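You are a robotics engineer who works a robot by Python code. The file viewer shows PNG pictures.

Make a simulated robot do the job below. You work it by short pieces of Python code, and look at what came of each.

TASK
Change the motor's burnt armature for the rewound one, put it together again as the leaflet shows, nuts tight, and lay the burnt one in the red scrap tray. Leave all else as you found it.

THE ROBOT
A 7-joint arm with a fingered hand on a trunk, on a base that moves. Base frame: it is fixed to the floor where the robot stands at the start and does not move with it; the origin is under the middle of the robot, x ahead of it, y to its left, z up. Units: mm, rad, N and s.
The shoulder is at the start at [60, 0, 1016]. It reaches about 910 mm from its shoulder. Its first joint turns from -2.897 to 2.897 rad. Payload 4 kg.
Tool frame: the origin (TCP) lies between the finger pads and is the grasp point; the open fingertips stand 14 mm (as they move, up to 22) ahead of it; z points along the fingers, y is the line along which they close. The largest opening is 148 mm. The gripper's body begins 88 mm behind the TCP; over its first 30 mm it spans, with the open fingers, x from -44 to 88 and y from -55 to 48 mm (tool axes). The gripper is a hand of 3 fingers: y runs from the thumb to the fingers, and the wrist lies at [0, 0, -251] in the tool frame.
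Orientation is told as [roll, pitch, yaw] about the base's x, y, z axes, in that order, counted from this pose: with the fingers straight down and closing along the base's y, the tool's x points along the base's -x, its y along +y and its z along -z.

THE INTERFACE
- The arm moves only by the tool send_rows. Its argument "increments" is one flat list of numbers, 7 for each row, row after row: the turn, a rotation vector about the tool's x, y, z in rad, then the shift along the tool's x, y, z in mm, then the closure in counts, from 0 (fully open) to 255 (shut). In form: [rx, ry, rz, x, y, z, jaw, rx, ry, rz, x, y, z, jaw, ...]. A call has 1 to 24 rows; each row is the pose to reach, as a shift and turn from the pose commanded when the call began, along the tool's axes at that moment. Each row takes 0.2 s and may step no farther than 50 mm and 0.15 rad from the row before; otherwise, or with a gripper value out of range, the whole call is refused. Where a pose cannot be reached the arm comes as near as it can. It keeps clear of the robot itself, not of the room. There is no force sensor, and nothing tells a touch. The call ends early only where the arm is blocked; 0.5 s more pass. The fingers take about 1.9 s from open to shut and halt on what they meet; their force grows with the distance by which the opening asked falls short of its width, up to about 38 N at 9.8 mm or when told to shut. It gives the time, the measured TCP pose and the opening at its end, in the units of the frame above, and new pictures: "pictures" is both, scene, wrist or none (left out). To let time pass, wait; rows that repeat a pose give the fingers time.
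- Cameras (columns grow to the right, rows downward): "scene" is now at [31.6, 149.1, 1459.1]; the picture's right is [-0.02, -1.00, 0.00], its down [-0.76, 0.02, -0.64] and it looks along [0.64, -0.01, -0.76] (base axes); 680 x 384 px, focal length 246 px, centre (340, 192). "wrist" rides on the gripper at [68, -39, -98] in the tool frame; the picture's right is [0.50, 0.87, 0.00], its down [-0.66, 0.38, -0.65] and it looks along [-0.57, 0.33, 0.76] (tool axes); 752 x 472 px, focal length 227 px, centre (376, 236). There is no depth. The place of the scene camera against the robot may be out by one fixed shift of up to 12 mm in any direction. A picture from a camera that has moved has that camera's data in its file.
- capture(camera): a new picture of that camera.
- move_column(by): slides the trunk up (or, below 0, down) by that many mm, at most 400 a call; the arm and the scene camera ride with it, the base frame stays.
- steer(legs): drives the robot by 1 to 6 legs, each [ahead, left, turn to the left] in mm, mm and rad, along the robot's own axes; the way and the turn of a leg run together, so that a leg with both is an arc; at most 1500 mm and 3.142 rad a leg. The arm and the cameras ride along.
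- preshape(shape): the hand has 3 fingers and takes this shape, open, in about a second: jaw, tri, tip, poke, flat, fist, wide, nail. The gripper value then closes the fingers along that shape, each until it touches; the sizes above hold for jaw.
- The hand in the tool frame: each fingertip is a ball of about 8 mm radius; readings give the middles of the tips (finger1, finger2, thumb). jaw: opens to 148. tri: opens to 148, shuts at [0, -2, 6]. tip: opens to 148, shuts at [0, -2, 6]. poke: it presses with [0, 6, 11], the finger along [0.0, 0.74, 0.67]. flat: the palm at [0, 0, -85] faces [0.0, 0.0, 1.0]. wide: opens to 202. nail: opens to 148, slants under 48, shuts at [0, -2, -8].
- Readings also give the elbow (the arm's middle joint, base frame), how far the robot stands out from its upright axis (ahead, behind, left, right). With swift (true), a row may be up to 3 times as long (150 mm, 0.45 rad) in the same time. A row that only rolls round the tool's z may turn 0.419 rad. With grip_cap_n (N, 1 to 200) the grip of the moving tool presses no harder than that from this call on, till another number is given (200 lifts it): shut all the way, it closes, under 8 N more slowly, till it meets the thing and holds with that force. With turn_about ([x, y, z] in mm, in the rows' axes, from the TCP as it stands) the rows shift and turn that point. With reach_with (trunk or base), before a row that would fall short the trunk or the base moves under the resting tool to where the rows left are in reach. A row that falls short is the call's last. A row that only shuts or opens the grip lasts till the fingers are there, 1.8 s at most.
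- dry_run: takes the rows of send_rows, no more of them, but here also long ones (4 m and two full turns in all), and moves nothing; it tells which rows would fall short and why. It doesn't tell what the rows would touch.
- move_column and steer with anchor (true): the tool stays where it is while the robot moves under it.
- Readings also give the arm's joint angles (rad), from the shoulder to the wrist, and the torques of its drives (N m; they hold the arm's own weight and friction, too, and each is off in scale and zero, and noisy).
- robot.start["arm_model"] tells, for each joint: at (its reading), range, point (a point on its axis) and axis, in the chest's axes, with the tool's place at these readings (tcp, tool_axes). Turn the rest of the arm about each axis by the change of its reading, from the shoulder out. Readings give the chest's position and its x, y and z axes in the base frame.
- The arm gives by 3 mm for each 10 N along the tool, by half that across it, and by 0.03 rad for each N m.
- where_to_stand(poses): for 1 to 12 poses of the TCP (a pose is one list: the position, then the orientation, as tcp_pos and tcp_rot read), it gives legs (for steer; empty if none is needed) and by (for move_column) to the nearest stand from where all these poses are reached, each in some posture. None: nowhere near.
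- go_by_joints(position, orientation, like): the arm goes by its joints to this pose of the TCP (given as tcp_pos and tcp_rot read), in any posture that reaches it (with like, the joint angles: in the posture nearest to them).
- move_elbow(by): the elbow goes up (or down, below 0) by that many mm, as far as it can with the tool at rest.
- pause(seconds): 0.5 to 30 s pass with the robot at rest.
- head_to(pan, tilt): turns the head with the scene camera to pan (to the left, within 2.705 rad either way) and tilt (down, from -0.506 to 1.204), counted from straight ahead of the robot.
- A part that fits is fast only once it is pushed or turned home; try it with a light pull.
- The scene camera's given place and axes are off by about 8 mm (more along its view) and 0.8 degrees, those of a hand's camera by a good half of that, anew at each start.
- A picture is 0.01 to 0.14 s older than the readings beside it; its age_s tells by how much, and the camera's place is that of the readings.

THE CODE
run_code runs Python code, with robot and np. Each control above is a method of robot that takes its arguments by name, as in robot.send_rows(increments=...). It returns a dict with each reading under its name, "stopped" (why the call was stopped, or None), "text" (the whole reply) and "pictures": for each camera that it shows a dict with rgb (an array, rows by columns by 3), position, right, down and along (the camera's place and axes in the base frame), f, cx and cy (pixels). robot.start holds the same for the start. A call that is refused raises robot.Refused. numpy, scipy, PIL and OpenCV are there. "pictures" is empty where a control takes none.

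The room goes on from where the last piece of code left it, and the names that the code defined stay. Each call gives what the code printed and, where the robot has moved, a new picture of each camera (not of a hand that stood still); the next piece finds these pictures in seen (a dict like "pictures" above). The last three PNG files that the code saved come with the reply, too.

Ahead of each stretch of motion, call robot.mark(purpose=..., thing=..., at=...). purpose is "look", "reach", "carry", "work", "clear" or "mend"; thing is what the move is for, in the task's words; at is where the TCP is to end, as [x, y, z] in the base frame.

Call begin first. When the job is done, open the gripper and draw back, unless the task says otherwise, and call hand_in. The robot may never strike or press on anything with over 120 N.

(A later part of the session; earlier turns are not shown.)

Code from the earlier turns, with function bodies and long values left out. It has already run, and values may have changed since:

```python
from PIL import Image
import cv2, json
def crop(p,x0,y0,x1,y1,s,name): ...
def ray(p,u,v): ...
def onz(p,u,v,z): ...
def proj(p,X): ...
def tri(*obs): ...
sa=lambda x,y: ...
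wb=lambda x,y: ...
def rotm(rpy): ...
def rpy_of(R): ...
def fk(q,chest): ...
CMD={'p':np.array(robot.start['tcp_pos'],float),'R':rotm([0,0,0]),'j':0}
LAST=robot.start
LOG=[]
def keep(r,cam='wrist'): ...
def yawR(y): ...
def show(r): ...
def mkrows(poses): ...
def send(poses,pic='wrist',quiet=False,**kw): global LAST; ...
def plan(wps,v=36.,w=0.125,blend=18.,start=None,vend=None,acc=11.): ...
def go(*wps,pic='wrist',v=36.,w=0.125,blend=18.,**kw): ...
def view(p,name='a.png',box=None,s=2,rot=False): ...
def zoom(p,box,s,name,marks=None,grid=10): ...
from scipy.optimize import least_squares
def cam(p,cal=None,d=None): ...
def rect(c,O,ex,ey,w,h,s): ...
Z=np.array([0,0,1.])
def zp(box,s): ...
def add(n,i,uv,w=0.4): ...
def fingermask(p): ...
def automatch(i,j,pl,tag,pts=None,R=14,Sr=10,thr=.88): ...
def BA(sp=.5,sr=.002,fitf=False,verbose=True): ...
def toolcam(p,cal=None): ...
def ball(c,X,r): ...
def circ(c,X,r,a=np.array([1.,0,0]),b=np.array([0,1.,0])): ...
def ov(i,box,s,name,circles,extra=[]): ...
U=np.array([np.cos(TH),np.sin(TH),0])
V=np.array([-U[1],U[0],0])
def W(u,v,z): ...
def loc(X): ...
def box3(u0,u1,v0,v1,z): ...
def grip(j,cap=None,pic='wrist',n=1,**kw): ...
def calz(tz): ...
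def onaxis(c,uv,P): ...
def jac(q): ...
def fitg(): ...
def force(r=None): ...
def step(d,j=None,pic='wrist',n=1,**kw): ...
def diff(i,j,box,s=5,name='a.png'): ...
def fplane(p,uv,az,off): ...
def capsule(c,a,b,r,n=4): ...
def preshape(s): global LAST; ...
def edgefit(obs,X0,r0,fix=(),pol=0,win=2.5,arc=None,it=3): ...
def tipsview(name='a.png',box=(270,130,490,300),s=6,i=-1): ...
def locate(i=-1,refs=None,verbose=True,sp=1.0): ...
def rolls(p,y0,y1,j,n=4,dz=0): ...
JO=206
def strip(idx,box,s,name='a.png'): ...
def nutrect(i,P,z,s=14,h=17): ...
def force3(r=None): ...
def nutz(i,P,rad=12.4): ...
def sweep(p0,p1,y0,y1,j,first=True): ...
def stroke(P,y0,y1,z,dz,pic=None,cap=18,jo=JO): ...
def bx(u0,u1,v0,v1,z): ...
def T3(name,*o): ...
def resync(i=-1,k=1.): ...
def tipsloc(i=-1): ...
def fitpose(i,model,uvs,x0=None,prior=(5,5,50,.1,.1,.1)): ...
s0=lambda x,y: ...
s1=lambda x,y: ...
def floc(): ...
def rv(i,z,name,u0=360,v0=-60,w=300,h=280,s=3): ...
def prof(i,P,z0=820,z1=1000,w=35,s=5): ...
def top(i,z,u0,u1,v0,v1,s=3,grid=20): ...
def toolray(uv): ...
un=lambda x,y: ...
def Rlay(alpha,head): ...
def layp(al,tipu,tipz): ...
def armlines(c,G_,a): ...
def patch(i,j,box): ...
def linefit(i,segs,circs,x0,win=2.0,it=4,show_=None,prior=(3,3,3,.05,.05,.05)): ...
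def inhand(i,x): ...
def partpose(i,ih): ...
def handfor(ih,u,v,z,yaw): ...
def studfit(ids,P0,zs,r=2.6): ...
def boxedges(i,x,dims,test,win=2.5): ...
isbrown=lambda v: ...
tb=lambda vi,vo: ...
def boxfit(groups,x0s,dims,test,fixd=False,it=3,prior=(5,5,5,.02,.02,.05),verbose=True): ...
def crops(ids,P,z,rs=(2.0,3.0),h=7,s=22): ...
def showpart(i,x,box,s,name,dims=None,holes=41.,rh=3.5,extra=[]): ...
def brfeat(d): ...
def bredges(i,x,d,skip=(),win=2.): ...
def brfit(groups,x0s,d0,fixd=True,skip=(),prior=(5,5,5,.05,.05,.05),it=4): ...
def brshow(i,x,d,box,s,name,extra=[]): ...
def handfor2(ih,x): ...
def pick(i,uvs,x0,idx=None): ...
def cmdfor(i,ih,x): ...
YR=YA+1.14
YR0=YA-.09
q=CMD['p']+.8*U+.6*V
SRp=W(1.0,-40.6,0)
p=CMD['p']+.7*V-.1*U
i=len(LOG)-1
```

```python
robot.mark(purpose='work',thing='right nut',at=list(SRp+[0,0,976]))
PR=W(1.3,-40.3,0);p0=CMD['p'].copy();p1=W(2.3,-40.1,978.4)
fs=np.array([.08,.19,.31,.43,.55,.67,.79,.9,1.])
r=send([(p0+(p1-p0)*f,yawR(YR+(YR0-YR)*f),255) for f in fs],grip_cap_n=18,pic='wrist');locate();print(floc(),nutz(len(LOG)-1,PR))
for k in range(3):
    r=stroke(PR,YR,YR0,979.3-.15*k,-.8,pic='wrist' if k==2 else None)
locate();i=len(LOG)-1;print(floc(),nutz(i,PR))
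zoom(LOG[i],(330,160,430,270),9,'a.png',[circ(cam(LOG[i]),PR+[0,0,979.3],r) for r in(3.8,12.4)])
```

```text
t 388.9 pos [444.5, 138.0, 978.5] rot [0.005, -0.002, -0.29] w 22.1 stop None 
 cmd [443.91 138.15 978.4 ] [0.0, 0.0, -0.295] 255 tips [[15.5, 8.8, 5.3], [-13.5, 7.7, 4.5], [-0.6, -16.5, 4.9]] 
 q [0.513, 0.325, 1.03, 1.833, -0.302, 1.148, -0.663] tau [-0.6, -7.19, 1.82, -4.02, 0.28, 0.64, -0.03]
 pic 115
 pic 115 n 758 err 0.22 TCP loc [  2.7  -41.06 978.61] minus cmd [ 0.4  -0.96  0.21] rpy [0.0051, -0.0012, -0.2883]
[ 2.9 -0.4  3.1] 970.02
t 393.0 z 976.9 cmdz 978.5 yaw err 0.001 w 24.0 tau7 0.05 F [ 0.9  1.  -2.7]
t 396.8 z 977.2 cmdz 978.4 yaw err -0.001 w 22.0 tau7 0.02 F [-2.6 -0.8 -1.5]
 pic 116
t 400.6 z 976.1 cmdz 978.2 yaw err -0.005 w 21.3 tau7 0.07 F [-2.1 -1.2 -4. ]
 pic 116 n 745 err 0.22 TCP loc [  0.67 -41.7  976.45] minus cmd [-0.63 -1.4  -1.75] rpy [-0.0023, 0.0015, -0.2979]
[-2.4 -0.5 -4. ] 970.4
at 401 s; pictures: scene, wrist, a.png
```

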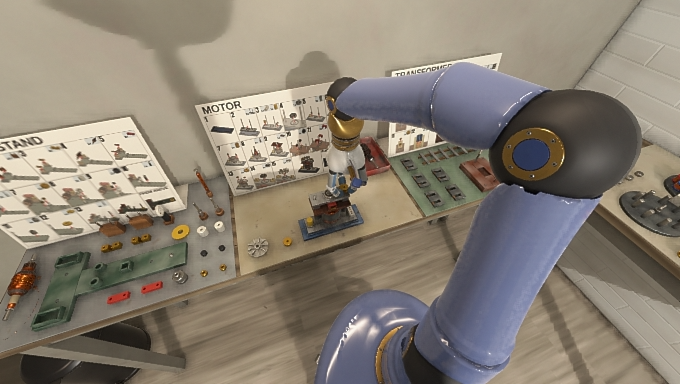

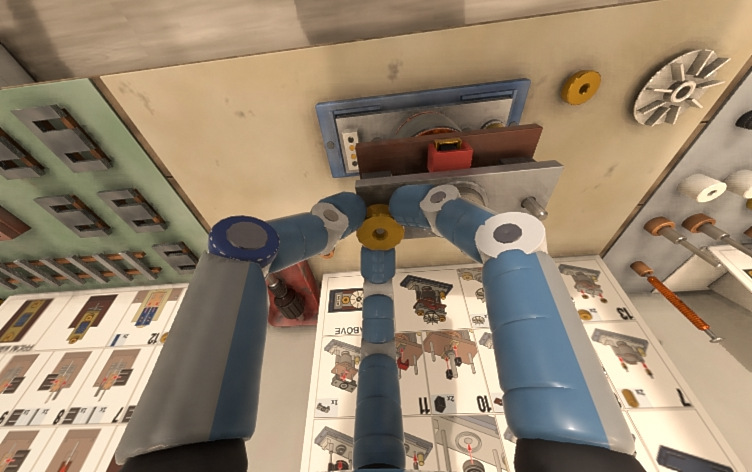

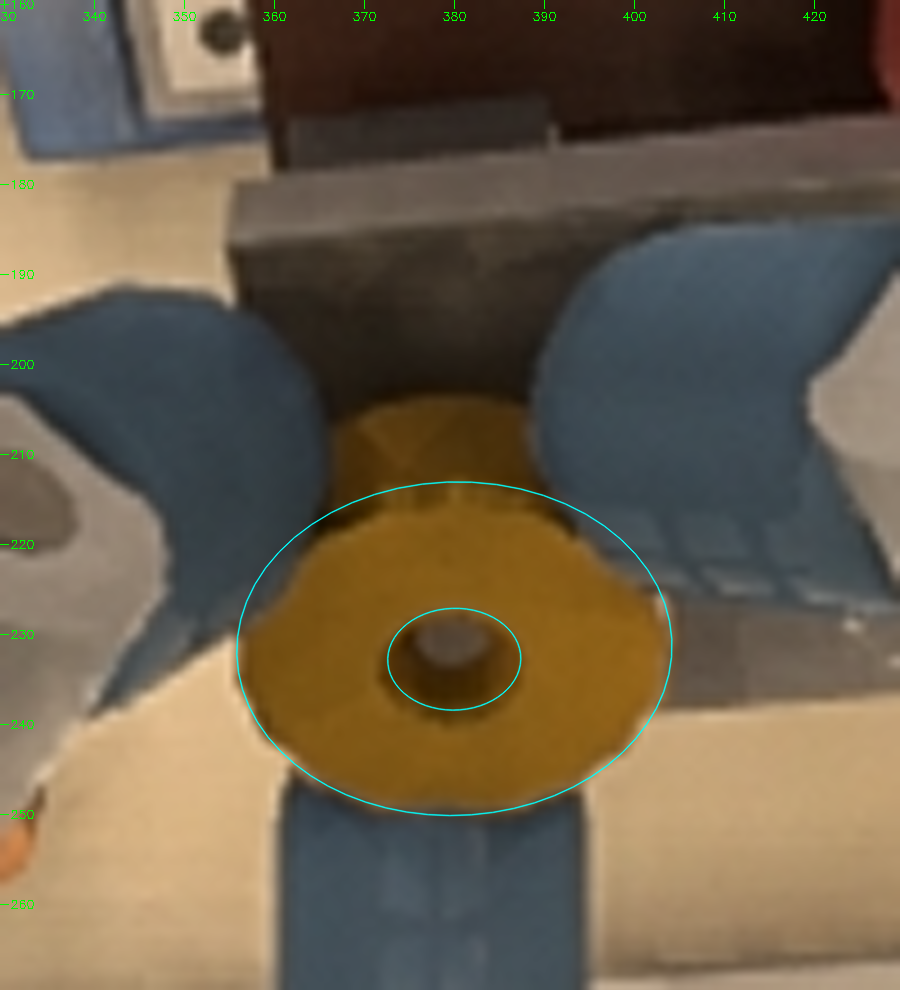

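```python
PR=W(1.2,-39.9,0)
for k in range(6):
    r=stroke(PR,YR,YR0,980.7-.16*k,-.4,cap=12,pic='wrist' if k==5 else None)
locate();i=len(LOG)-1;print(floc(),nutz(i,W(1.2,-40.4,0)))
zoom(LOG[i],(330,160,430,270),9,'a.png',[circ(cam(LOG[i]),W(1.2,-40.4,978.3),r) for r in(3.8,12.4)])
```

```text
t 404.5 z 978.5 cmdz 980.3 yaw err -0.007 w 24.8 tau7 0.03 F [-3.5  3.  -3.2]
t 407.8 z 979.3 cmdz 980.1 yaw err -0.003 w 25.2 tau7 -0.02 F [-0.7  2.6 -0.7]
t 411.8 z 979.1 cmdz 980.0 yaw err 0.002 w 24.9 tau7 0.02 F [-2.5  0.1 -3.1]
t 415.0 z 978.7 cmdz 979.8 yaw err -0.0 w 24.9 tau7 0.01 F [-0.3 -0.9 -1.7]
t 418.2 z 979.2 cmdz 979.7 yaw err -0.0 w 24.1 tau7 0.01 F [-1.6 -0.  -3.7]
 pic 117
t 422.1 z 979.4 cmdz 979.5 yaw err -0.0 w 23.2 tau7 0.01 F [-1.2 -0.8 -3.2]
 pic 117 n 756 err 0.22 TCP loc [  0.99 -41.27 978.66] minus cmd [-0.21 -1.37 -0.84] rpy [-0.0008, 0.0003, -0.2961]
[-1.4 -0.4 -3.2] 968.7
at 422 s; pictures: scene, wrist, a.png
```

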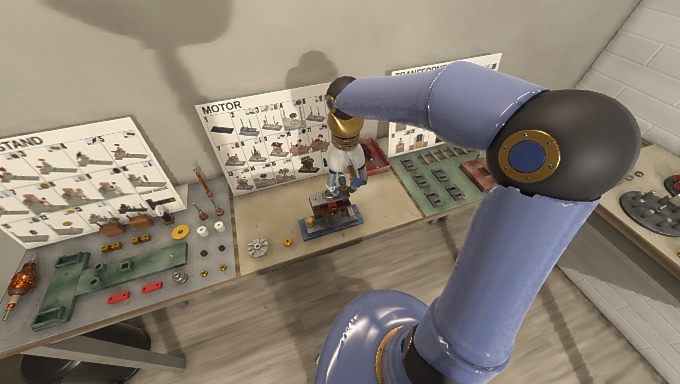

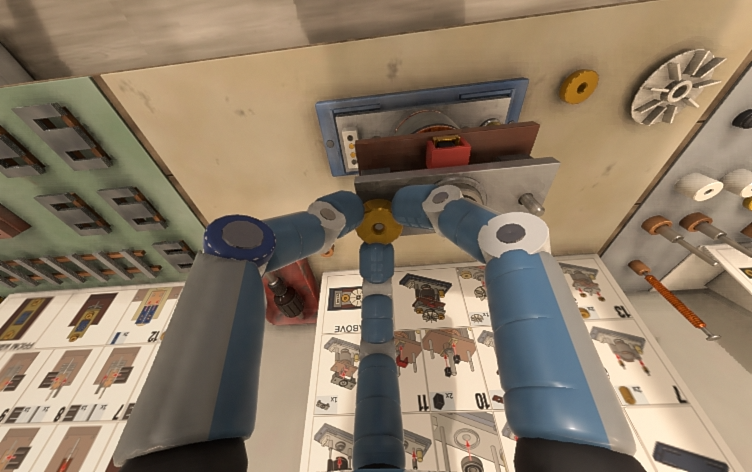

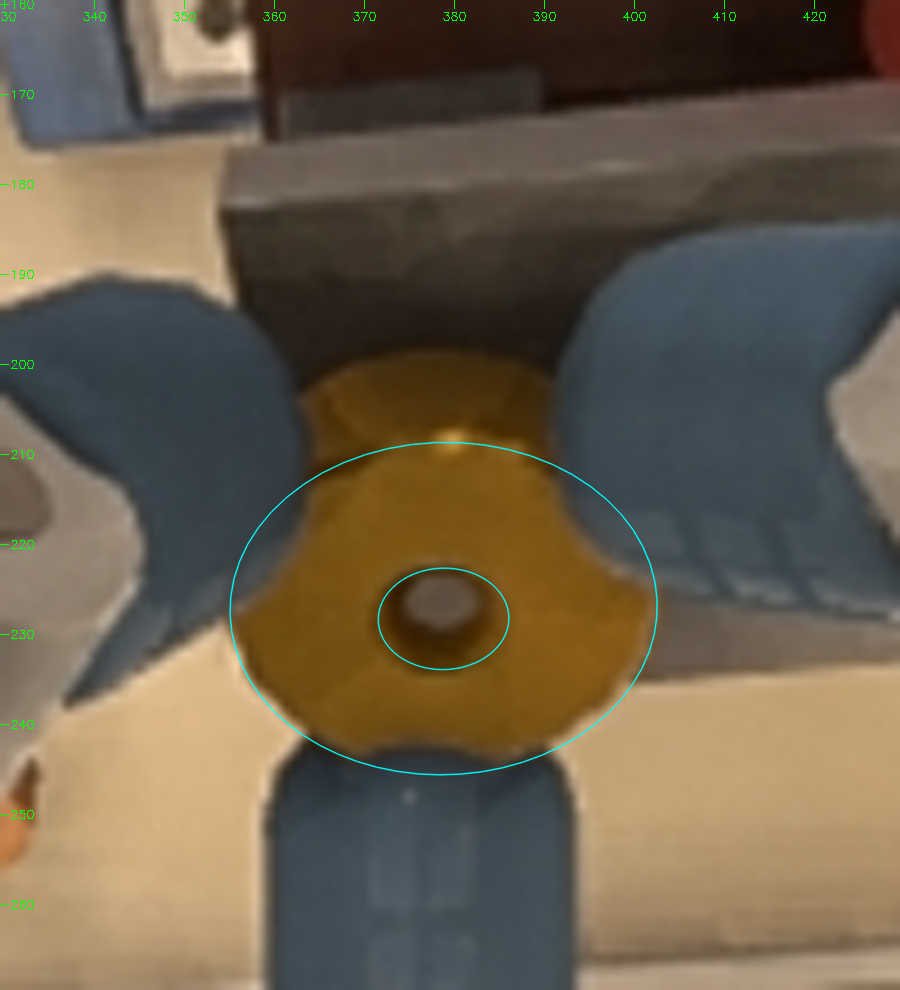

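```python
for k in range(11):
    r=stroke(PR,YR,YR0,979.4-.16*k,-.4,cap=12,pic='wrist')
    if abs(r['joint torques'][6])>.14: break
locate();i=len(LOG)-1;print(floc(),nutz(i,W(1.2,-40.4,0)))
zoom(LOG[i],(330,160,430,270),9,'a.png',[circ(cam(LOG[i]),W(1.2,-40.4,976.5),r) for r in(3.8,12.4)])
```

```text
pic 118
t 425.8 z 978.1 cmdz 979.0 yaw err -0.0 w 24.0 tau7 -0.02 F [-1.2  0.4 -4.1]
 pic 119
t 429.5 z 976.5 cmdz 978.8 yaw err -0.004 w 23.2 tau7 0.08 F [ 2.9 -0.2 -2.2]
 pic 120
t 433.5 z 976.4 cmdz 978.7 yaw err -0.0 w 23.6 tau7 0.03 F [ 1.1 -0.7 -3.4]
 pic 121
t 437.8 z 977.0 cmdz 978.5 yaw err -0.001 w 22.9 tau7 -0.06 F [ 1.3 -1.9 -0.8]
 pic 122
t 441.5 z 976.4 cmdz 978.4 yaw err -0.001 w 24.8 tau7 -0.04 F [-2.3  0.2 -4.2]
 pic 123
t 445.4 z 976.5 cmdz 978.2 yaw err -0.003 w 23.9 tau7 0.02 F [-0.4 -3.1 -2.9]
 pic 124
t 449.1 z 977.5 cmdz 978.0 yaw err -0.003 w 23.0 tau7 0.04 F [ 0.1 -3.2 -1.2]
 pic 125
t 452.7 z 978.7 cmdz 977.9 yaw err -0.007 w 22.6 tau7 -0.04 F [ 3.2 -0.4 -2.9]
 pic 126
t 456.8 z 976.8 cmdz 977.7 yaw err -0.008 w 22.9 tau7 0.06 F [ 2.9 -2.7 -3. ]
 pic 127
t 460.4 z 976.4 cmdz 977.6 yaw err -0.006 w 21.3 tau7 -0.06 F [ 3.5 -1.  -2.7]
 pic 128
t 464.8 z 977.0 cmdz 977.4 yaw err -0.005 w 22.9 tau7 0.01 F [-0.1 -2.1  0.2]
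 pic 128 n 730 err 0.23 TCP loc [  1.66 -41.35 976.41] minus cmd [ 0.46 -1.45 -0.99] rpy [0.0027, -0.0015, -0.2992]
[-0.8 -2.   0.2] 965.84
at 465 s; pictures: scene, wrist, a.png
```

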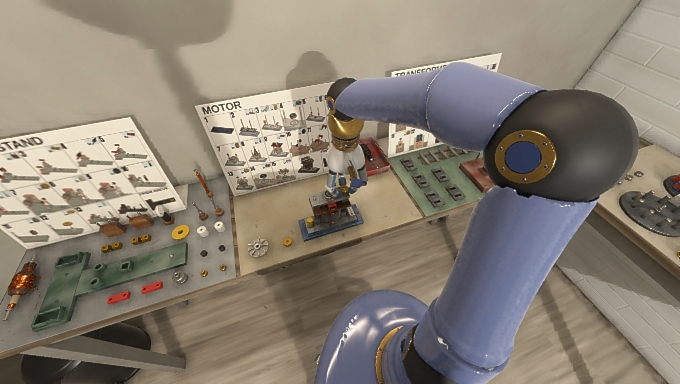

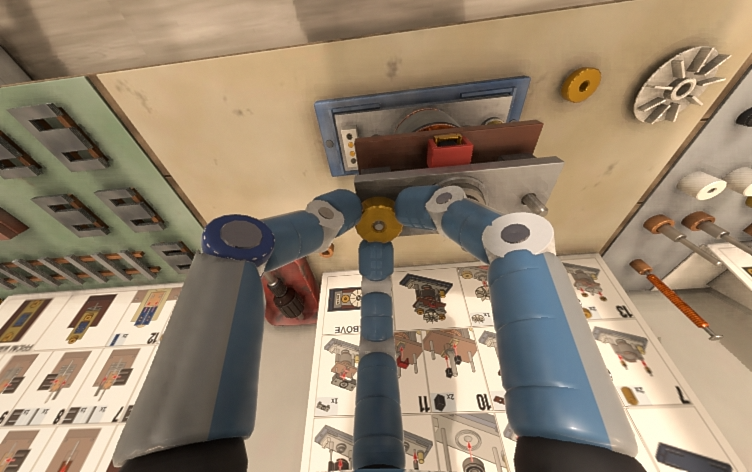

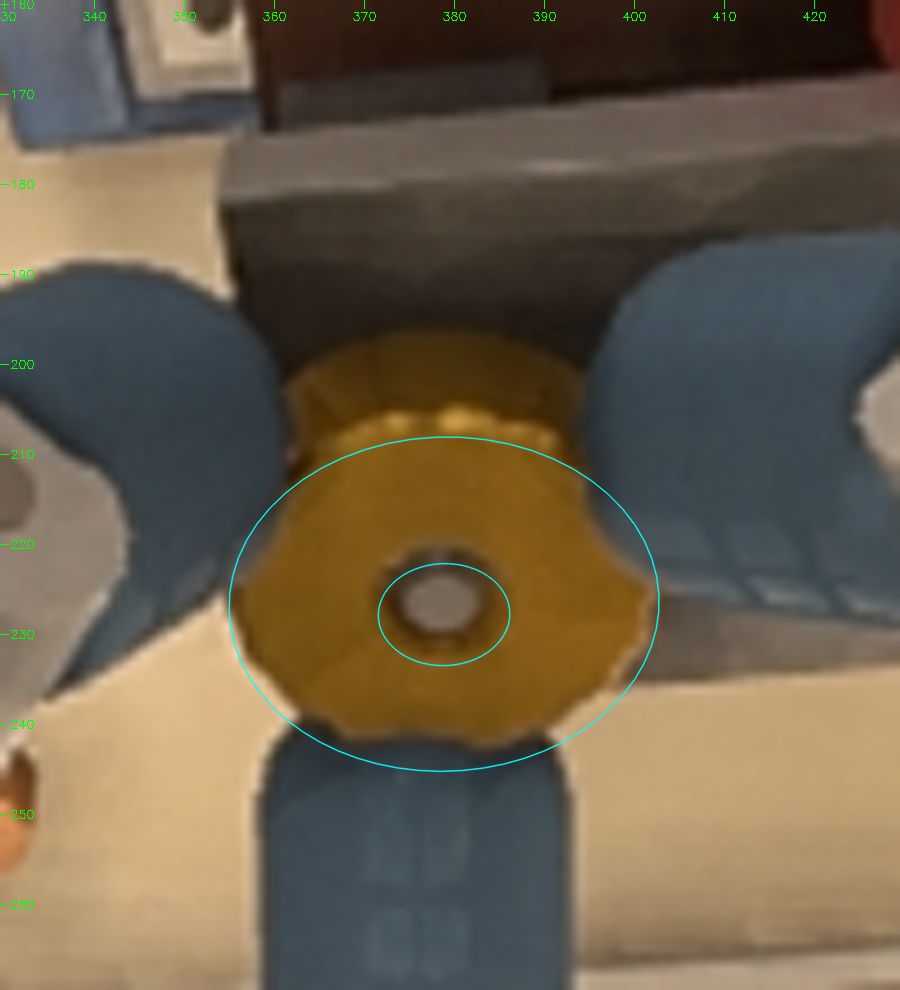

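```python
r=stroke(PR,YR,YR0,977.3,-.3,cap=20,pic='wrist')
locate();i=len(LOG)-1;print(floc(),nutz(i,W(1.2,-40.4,0)),LAST['fingertips'])
Image.fromarray(np.vstack([np.hstack([cv2.resize(LOG[k]['rgb'][185:255,340:420],None,fx=7,fy=7,interpolation=cv2.INTER_CUBIC) for k in ii]) for ii in((20,21,22),(127,128,i))])).save('a.png')
```

```text
pic 129
t 469.1 z 975.3 cmdz 977.0 yaw err -0.007 w 21.9 tau7 0.07 F [ 0.8 -2.7 -3.6]
 pic 129 n 726 err 0.24 TCP loc [  2.35 -41.37 975.3 ] minus cmd [ 1.15 -1.47 -1.7 ] rpy [-0.0, -0.0004, -0.3019]
[-0.1 -2.8 -3.6] 965.33 [[15.7, 9.6, 5.1], [-12.8, 6.9, 5.6], [0.0, -17.2, 5.7]]
at 469 s; pictures: scene, wrist, a.png
```

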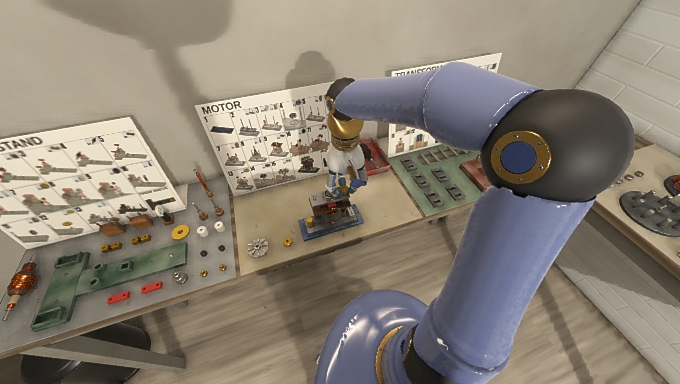

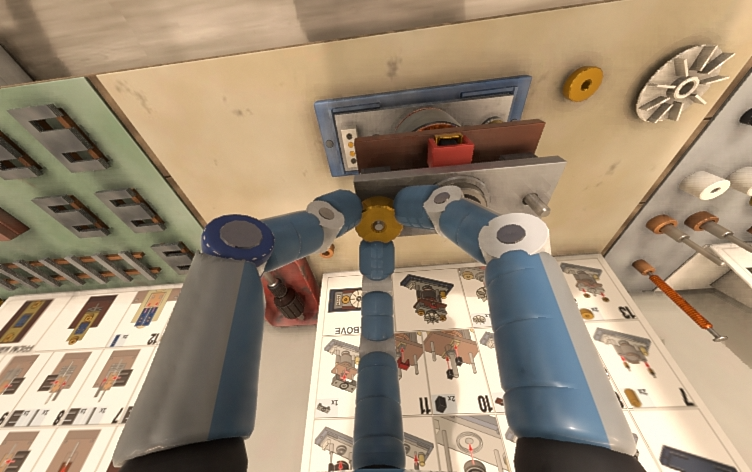

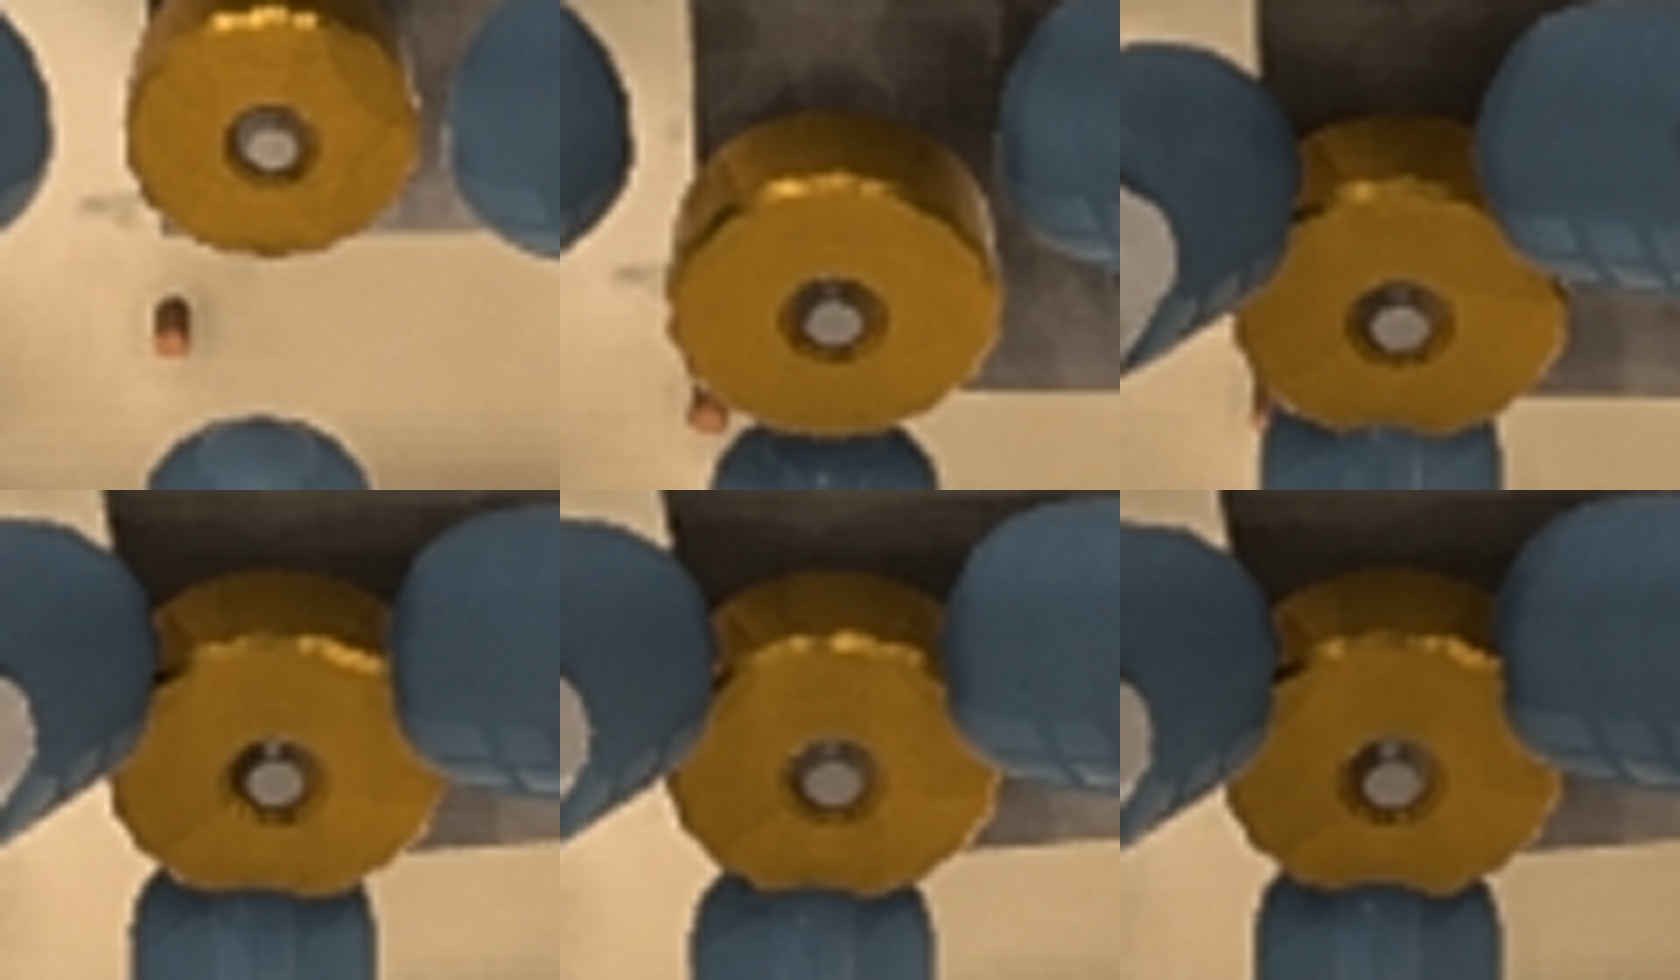

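```python
PR=W(0.7,-39.9,0)
for k in range(3):
    r=stroke(PR,YR,YR0,977.3,-.2,cap=20,pic='wrist');print(r['fingertips'])
    if abs(r['joint torques'][6])>.12: break
locate();i=len(LOG)-1;print(floc(),nutz(i,W(1.2,-40.4,0)))
Image.fromarray(np.hstack([cv2.resize(LOG[k]['rgb'][185:255,340:420],None,fx=6,fy=6,interpolation=cv2.INTER_CUBIC) for k in range(129,i+1)])).save('a.png')
```

```text
pic 130
t 473.4 z 976.2 cmdz 977.1 yaw err 0.002 w 22.8 tau7 0.09 F [-1.2 -1.3 -1.2]
[[16.7, 5.7, 5.2], [-13.8, 8.8, 4.2], [0.1, -16.3, 4.3]]
 pic 131
t 477.1 z 975.6 cmdz 977.1 yaw err -0.004 w 21.8 tau7 0.15 F [-1.8 -2.4 -3.1]
[[16.5, 3.4, 4.5], [-14.0, 11.2, 4.3], [0.1, -16.3, 4.3]]
 pic 131 n 773 err 0.23 TCP loc [  0.14 -40.37 975.42] minus cmd [-0.56 -0.47 -1.68] rpy [-0.003, -0.0015, -0.2994]
[-2.5 -1.7 -3.1] 965.79
at 477 s; pictures: scene, wrist, a.png
```

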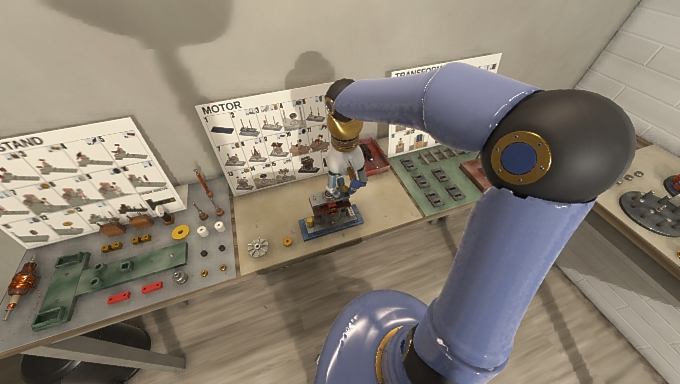

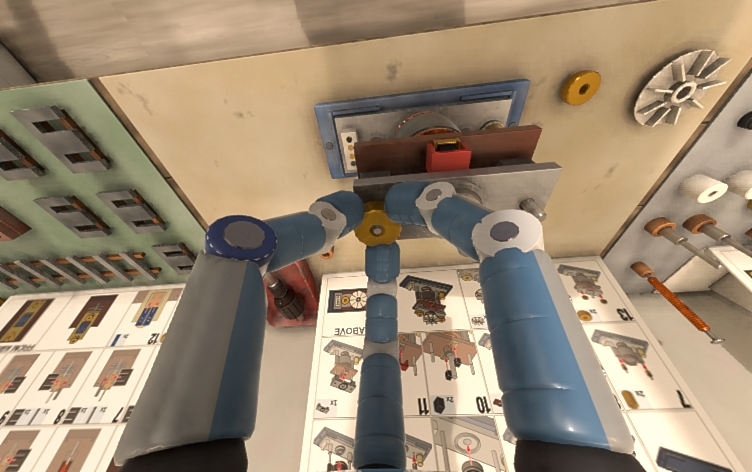

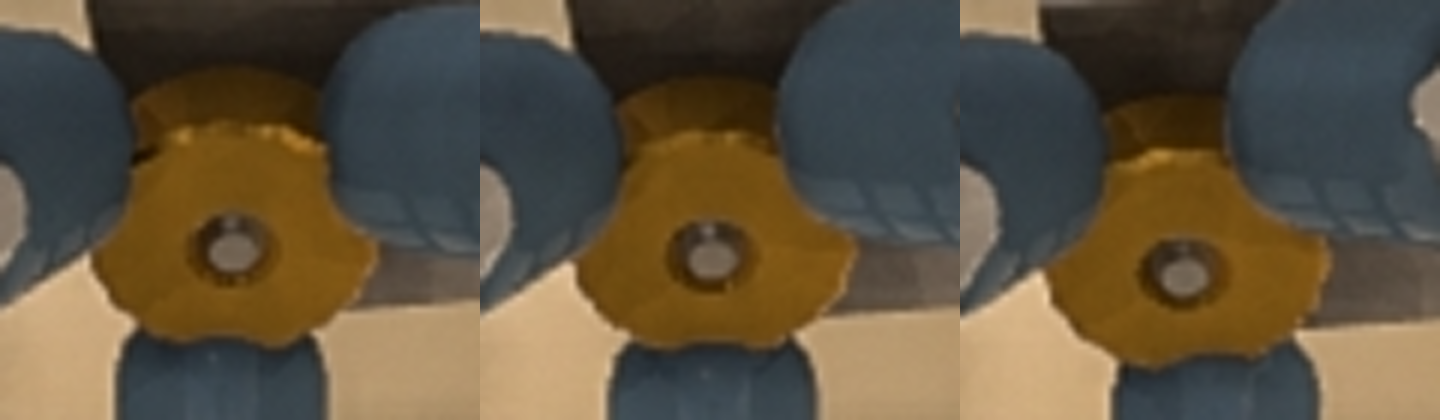

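```python
def regrip(P,z,y0,cap):
    ycur=rpy_of(CMD['R'])[2];p=CMD['p'].copy();q=P+[0,0,z]
    return send([(p,yawR(ycur),JO)]+sweep(p,q,ycur,y0,JO)+[(q,yawR(y0),255)],grip_cap_n=cap,quiet=True)
def turn(dy,n):
    y=rpy_of(CMD['R'])[2];r=send([(CMD['p'],yawR(y+dy*(k+1)/n),255) for k in range(n)],quiet=True)
    print(' yaw',round(y+dy,3),'err',round(r['tcp_rot'][2]-y-dy,3),'tau7',r['joint torques'][6],r['fingertips'],floc());return r
PR=W(1.0,-39.9,0)
r=regrip(PR,977.6,YR,34);i0=len(LOG)-1;print(r['joint torques'][6],r['fingertips'],floc())
turn(-.42,3)
def nutstrip(ids,P,z=976.):
    for k in ids:
        if 'T' not in LOG[k]: locate(k,verbose=False)
    a=crops(ids,P,z,rs=(3.8,),h=16,s=14).astype(np.float32)
    return np.clip((a-40)*1.9,0,255).astype(np.uint8)
Image.fromarray(nutstrip([130,131,i0,i0+1],W(1.2,-40.4,0))).save('a.png')
```

```text
pic 132
0.0 [[16.7, 8.1, 5.1], [-13.1, 8.6, 4.9], [0.2, -15.7, 4.1]] [ 0.1 -0.4 -3.6]
 pic 133
 yaw 0.515 err 0.001 tau7 0.19 [[18.7, 3.7, 4.1], [-9.5, 11.8, 3.6], [-0.6, -15.2, 3.5]] [ 2.  -1.4 -4.1]
at 481 s; pictures: scene, wrist, a.png
```

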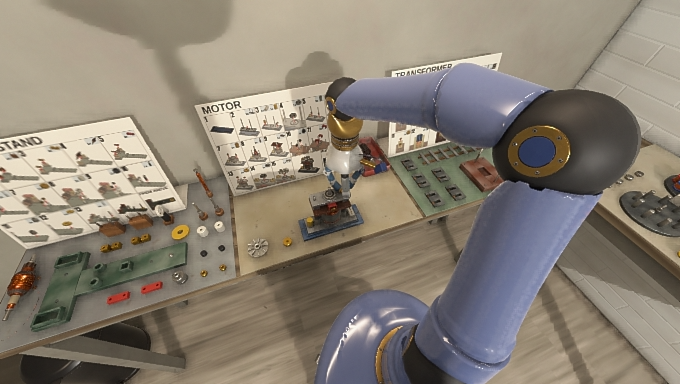

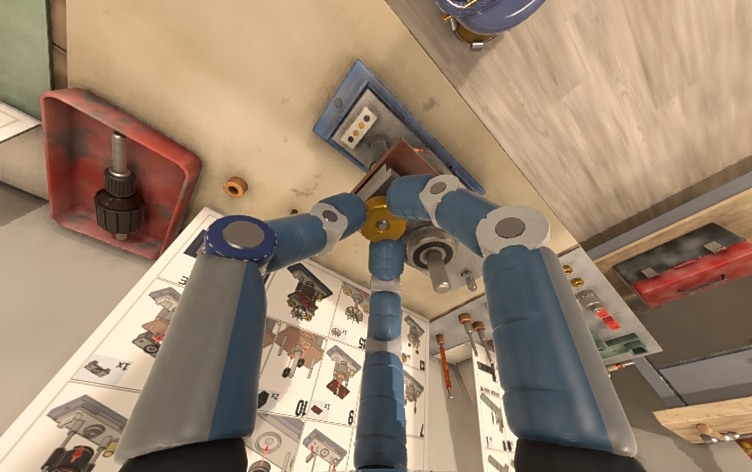

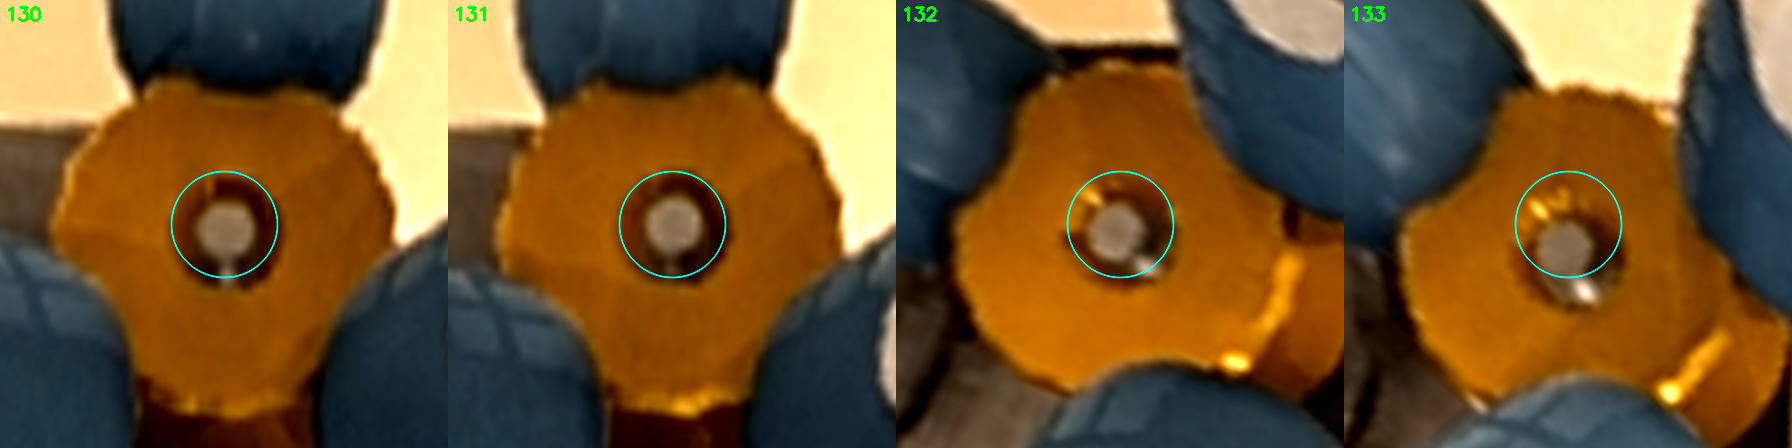

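```python
y=rpy_of(CMD['R'])[2];p=CMD['p'].copy()
r=send([(p+1.6*U*(k+1)/3,yawR(y-.12*(k+1)),255) for k in range(3)],quiet=True);print('tau7',r['joint torques'][6],r['fingertips'],floc())
locate();i=len(LOG)-1
def studgap(i,P):
    """height of the stud's end over the nut's top, from the two circles' centres"""
    if 'T' not in LOG[i]: locate(i,verbose=False)
    c=cam(LOG[i]);s=20;h=8;e=P-c['position'];e[2]=0;dh=np.linalg.norm(e);e/=dh;t=np.cross(Z,e)
    I=rect(c,P+[0,0,976]-e*h-t*h,t,e,2*h,2*h,s)[0].astype(np.float32)
    yy,xx=np.mgrid[:2*h*s,:2*h*s]/s-h
    b=cv2.GaussianBlur(I[...,2],(0,0),3);m=(xx**2+yy**2<25);bm=np.percentile(b[m],97);w=np.clip((b-.62*bm)/(.2*bm),0,1)*m
    n,lab=cv2.connectedComponents((w>0).astype(np.uint8));k=1+np.argmax([w[lab==j].sum() for j in range(1,n)]);w=w*(lab==k)
    cs_=np.array([(w*xx).sum(),(w*yy).sum()])/w.sum()
    Rr=cv2.GaussianBlur(I[...,0],(0,0),3);pts=[]
    for a in np.radians(np.arange(0,360,6.)):
        rr=np.arange(3.2,5.2,.02);q=((cs_+rr[:,None]*[np.cos(a),np.sin(a)]+h)*s).astype(np.float32)
        v=cv2.remap(Rr,q[None,:,0],q[None,:,1],cv2.INTER_CUBIC)[0];g=np.convolve(np.gradient(v),np.ones(15)/15,'same');kk=g.argmax()
        if 8<kk<len(rr)-8 and g[kk]>.15: pts.append(cs_+rr[kk]*np.array([np.cos(a),np.sin(a)]))
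    pts=np.array(pts);o=least_squares(lambda x:np.hypot(*(pts-x[:2]).T)-x[2],[*cs_,3.9],loss='soft_l1',f_scale=.08)
    return np.round([(cs_[1]-o.x[1])*(c['position'][2]-976)/dh,cs_[0]-o.x[0],o.x[2],len(pts)],2)
for k in(3,4,20,21,22): print(k,studgap(k,W(.3,-41,0)))
for k in list(range(122,i+1)): print(k,studgap(k,W(1.,-40.4,0)))
Image.fromarray(nutstrip([131,132,133,i],W(1.2,-40.4,0))).save('a.png')
```

```text
pic 134
tau7 0.2 [[17.6, 5.3, 5.4], [-11.8, 9.9, 3.7], [-0.6, -15.2, 3.5]] [-1.2 -3.3 -3.8]
 pic 134 n 1103 err 0.2 TCP loc [  2.67 -41.56 975.45] minus cmd [ 0.07 -1.66 -2.15] rpy [0.0005, 0.0033, 0.1611]
3 [-0.2  -0.13  3.97 58.  ]
4 [ 0.37 -0.35  4.51  8.  ]
20 [ 0.26 -0.08  4.12 60.  ]
21 [ 0.17 -0.01  4.1  60.  ]
22 [ 0.2  -0.05  4.11 59.  ]
122 [-1.04 -0.22  4.1  18.  ]
123 [-0.08 -0.02  3.59 22.  ]
124 [-0.76 -0.04  4.07 37.  ]
125 [-0.05  0.08  3.75 25.  ]
126 [-0.4  -0.07  3.99 33.  ]
127 [-0.21 -0.05  3.95 43.  ]
128 [-0.15 -0.08  4.   49.  ]
129 [-0.14  0.    4.02 57.  ]
130 [-0.18  0.06  4.04 59.  ]
131 [ 0.33  0.02  4.04 60.  ]
132 [ 0.37  0.11  3.77 46.  ]
133 [ 0.39  0.02  3.79 49.  ]
134 [ 0.34 -0.02  3.73 44.  ]
at 483 s; pictures: scene, wrist, a.png
```

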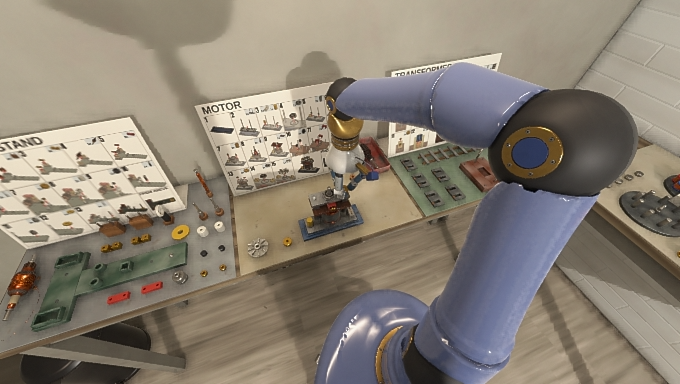

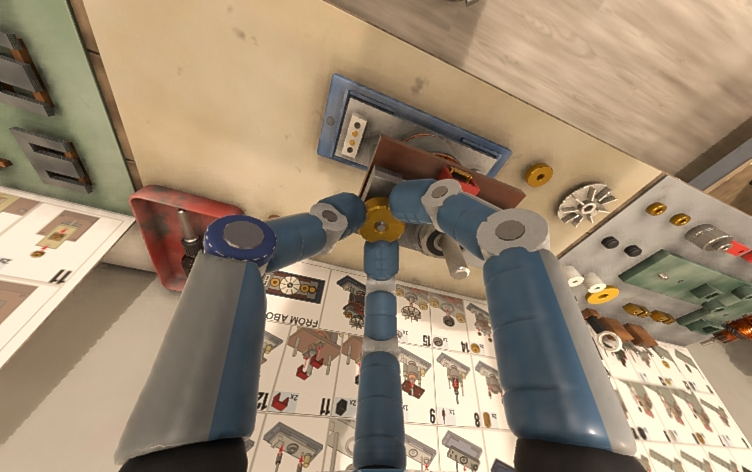

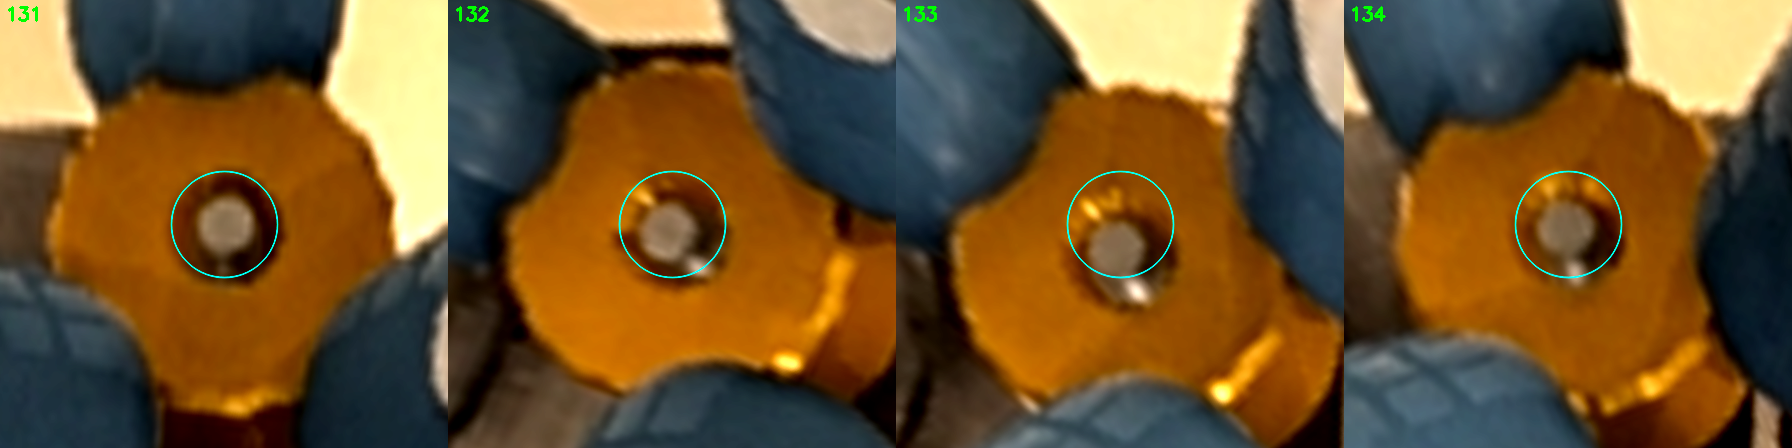

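```python
def nutc(i,P,z=976.):
    c=cam(LOG[i]);s=20;h=6;I=rect(c,P+[0,0,z]+U*h+V*h,-V,-U,2*h,2*h,s)[0].astype(np.float32)
    yy,xx=np.mgrid[:2*h*s,:2*h*s]/s-h;b=cv2.GaussianBlur(I[...,2],(0,0),3);m=(xx**2+yy**2<16);bm=np.percentile(b[m],95);w=np.clip((b-.62*bm)/(.2*bm),0,1)*m
    return P+[0,0,z]-V*(w*xx).sum()/w.sum()-U*(w*yy).sum()/w.sum()
def unwrap(i,X,r0=9.5,r1=14.5):
    a=np.radians(np.arange(0,360,.2));r=np.arange(r1,r0,-.04)
    q=proj(cam(LOG[i]),X+r[:,None,None]*(np.cos(a)[None,:,None]*U+np.sin(a)[None,:,None]*V)).astype(np.float32)
    I=cv2.remap(LOG[i]['rgb'],q[...,0],q[...,1],cv2.INTER_CUBIC);I=np.clip((I.astype(np.float32)-30)*1.5,0,255).astype(np.uint8)
    for d in range(0,360,30): cv2.line(I,(d*5,0),(d*5,8),(0,255,0),1);cv2.putText(I,str(d),(d*5+2,18),0,.4,(0,255,0),1)
    cv2.putText(I,str(i),(5,115),0,.6,(0,255,255),2);return I
Image.fromarray(np.vstack([unwrap(21,nutc(21,W(.3,-41,0)))]+[unwrap(k,nutc(k,W(1.,-40.4,0))) for k in(128,129,130,131,132,133,134)])).save('a.png')
```

```text
at 483 s; pictures: a.png
```

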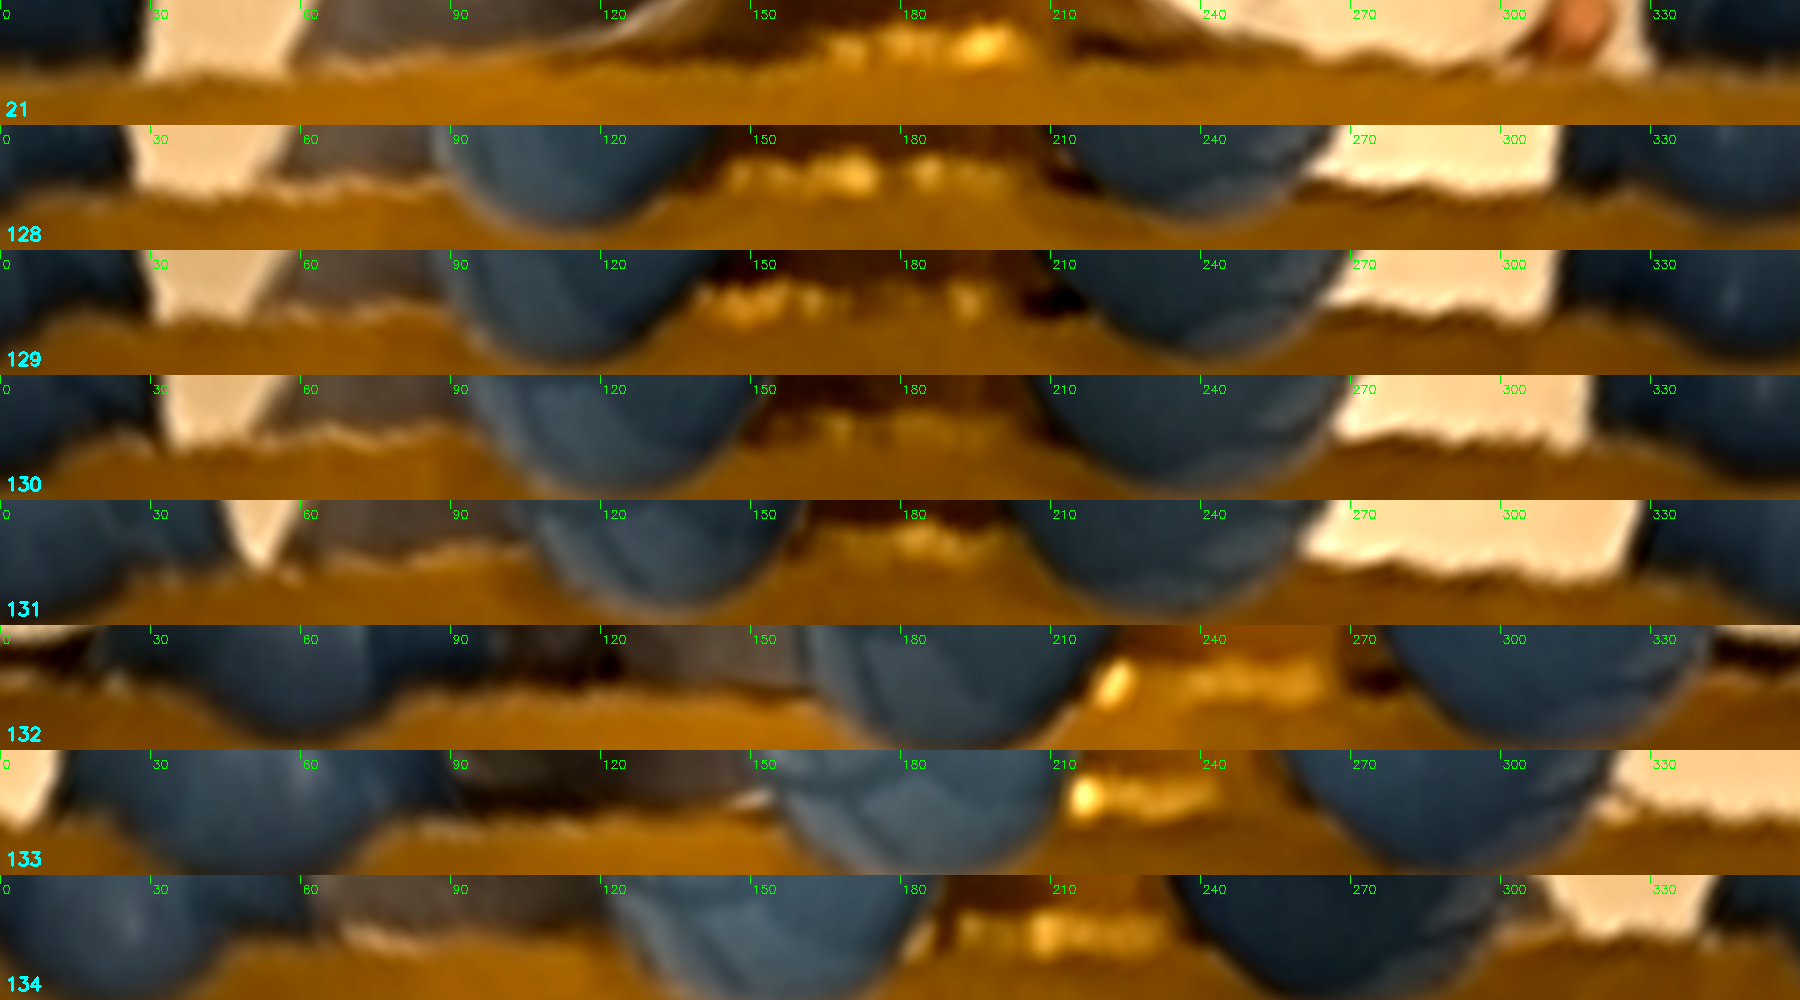

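```python
def rimphase(i,P,n=16,z=975.6,verbose=True):
    if 'T' not in LOG[i]: locate(i,verbose=False)
    X=nutc(i,P);X[2]=z;c=cam(LOG[i]);a=np.radians(np.arange(0,360,1.));r=np.arange(10.6,14.4,.04)
    q=proj(c,X+r[None,:,None]*(np.cos(a)[:,None,None]*U+np.sin(a)[:,None,None]*V)).astype(np.float32)
    v=cv2.remap(cv2.GaussianBlur(LOG[i]['rgb'].astype(np.float32),(0,0),.5),q[...,0],q[...,1],cv2.INTER_CUBIC)
    vi=v[:,:8].mean(1);vo=v[:,-8:].mean(1);d=vo-vi;dn=np.linalg.norm(d,axis=1)
    y=((v-vi[:,None])*d[:,None]).sum(2)/dn[:,None]**2;rr=r[0]+(1-np.clip(y,0,1)).sum(1)*.04
    e=c['position']-X;ac=np.arctan2(e@V,e@U)
    ok=(vi[:,2]/vi[:,0]<.3)&(vo[:,2]<vo[:,0]*.95)&(dn>35)&(np.cos(a-ac)<.15)&(vo[:,2]/vo[:,0]>.45)
    ok=cv2.erode(ok.astype(np.uint8)[None],np.ones((1,5),np.uint8))[0]>0
    nl,lab=cv2.connectedComponents(ok.astype(np.uint8)[None]);lab=lab[0];cols=[];keep_=np.zeros(360,bool)
    for k in range(1,nl):
        m=lab==k
        if m.sum()>=14: keep_|=m;cols+=[m*1.,m*(a-a[m].mean())]
    if not cols: return None
    A=np.array(cols+[np.cos(n*a),np.sin(n*a)]).T[keep_];co,*_=np.linalg.lstsq(A,rr[keep_],rcond=None)
    ph=np.degrees(np.arctan2(co[-1],co[-2]))/n%(360/n);amp=np.hypot(*co[-2:]);sd=np.std(rr[keep_]-A@co)
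    if verbose: print(i,'n',n,'phase',round(ph,1),'amp',round(amp,3),'sd',round(sd,3),'deg',keep_.sum())
    return ph,amp
for n in(12,14,16,18,20,24): rimphase(21,W(.3,-41,0),n)
for k in(20,21,22): rimphase(k,W(.3,-41,0))
for k in range(124,135): rimphase(k,W(1,-40.4,0))
```

```text
21 n 12 phase 3.5 amp 0.137 sd 0.288 deg 114
21 n 14 phase 4.7 amp 0.034 sd 0.302 deg 114
21 n 16 phase 14.0 amp 0.158 sd 0.284 deg 114
21 n 18 phase 0.6 amp 0.117 sd 0.292 deg 114
21 n 20 phase 5.0 amp 0.156 sd 0.284 deg 114
21 n 24 phase 10.5 amp 0.063 sd 0.3 deg 114
20 n 16 phase 0.6 amp 0.17 sd 0.176 deg 194
21 n 16 phase 14.0 amp 0.158 sd 0.284 deg 114
22 n 16 phase 13.1 amp 0.317 sd 0.306 deg 106
124 n 16 phase 18.9 amp 0.033 sd 0.177 deg 111
125 n 16 phase 9.3 amp 0.1 sd 0.177 deg 100
126 n 16 phase 4.9 amp 0.088 sd 0.233 deg 101
127 n 16 phase 7.1 amp 0.099 sd 0.229 deg 104
128 n 16 phase 5.4 amp 0.063 sd 0.229 deg 109
129 n 16 phase 6.3 amp 0.175 sd 0.252 deg 100
130 n 16 phase 9.0 amp 0.127 sd 0.17 deg 109
131 n 16 phase 12.2 amp 0.192 sd 0.355 deg 113
132 n 16 phase 9.7 amp 0.206 sd 0.194 deg 93
133 n 16 phase 18.1 amp 0.06 sd 0.181 deg 101
134 n 16 phase 1.9 amp 0.101 sd 0.198 deg 98
at 483 s; pictures: none, as the robot has not moved
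```

```python
def tang(r):
    t=np.array(r['fingertips']);return round(t[0,:2]@[-.5,.866]+t[1,:2]@[-.5,-.866]+t[2,0],1)
y=rpy_of(CMD['R'])[2];p=CMD['p'].copy()
r=send([(p+(.6*V-.4*U+[0,0,.5])*(k+1)/4,yawR(y+(YR0-y)*(k+1)/4),255) for k in range(4)],quiet=True,grip_cap_n=45);print('tau7',r['joint torques'][6],r['fingertips'],tang(r),floc())
locate();i=len(LOG)-1;print(studgap(i,W(1.,-40.4,0)))
print([robot.capture(camera='wrist').get('joint torques') for _ in range(2)])
Image.fromarray(nutstrip([131,133,134,i],W(1.2,-40.4,0))).save('a.png')
```

```text
pic 135
tau7 -0.03 [[-1.8, 8.2, 2.9], [-10.6, -0.6, 7.5], [0.6, -3.2, 6.1]] 14.4 [ 0.3  0.1 -0.5]
 pic 135 n 732 err 0.23 TCP loc [  2.6  -40.24 976.87] minus cmd [ 0.4  -0.94 -1.23] rpy [-0.0015, 0.0007, -0.2943]
[-1.56  2.43  2.58  4.  ]
[None, None]
at 484 s; pictures: scene, wrist, a.png
```

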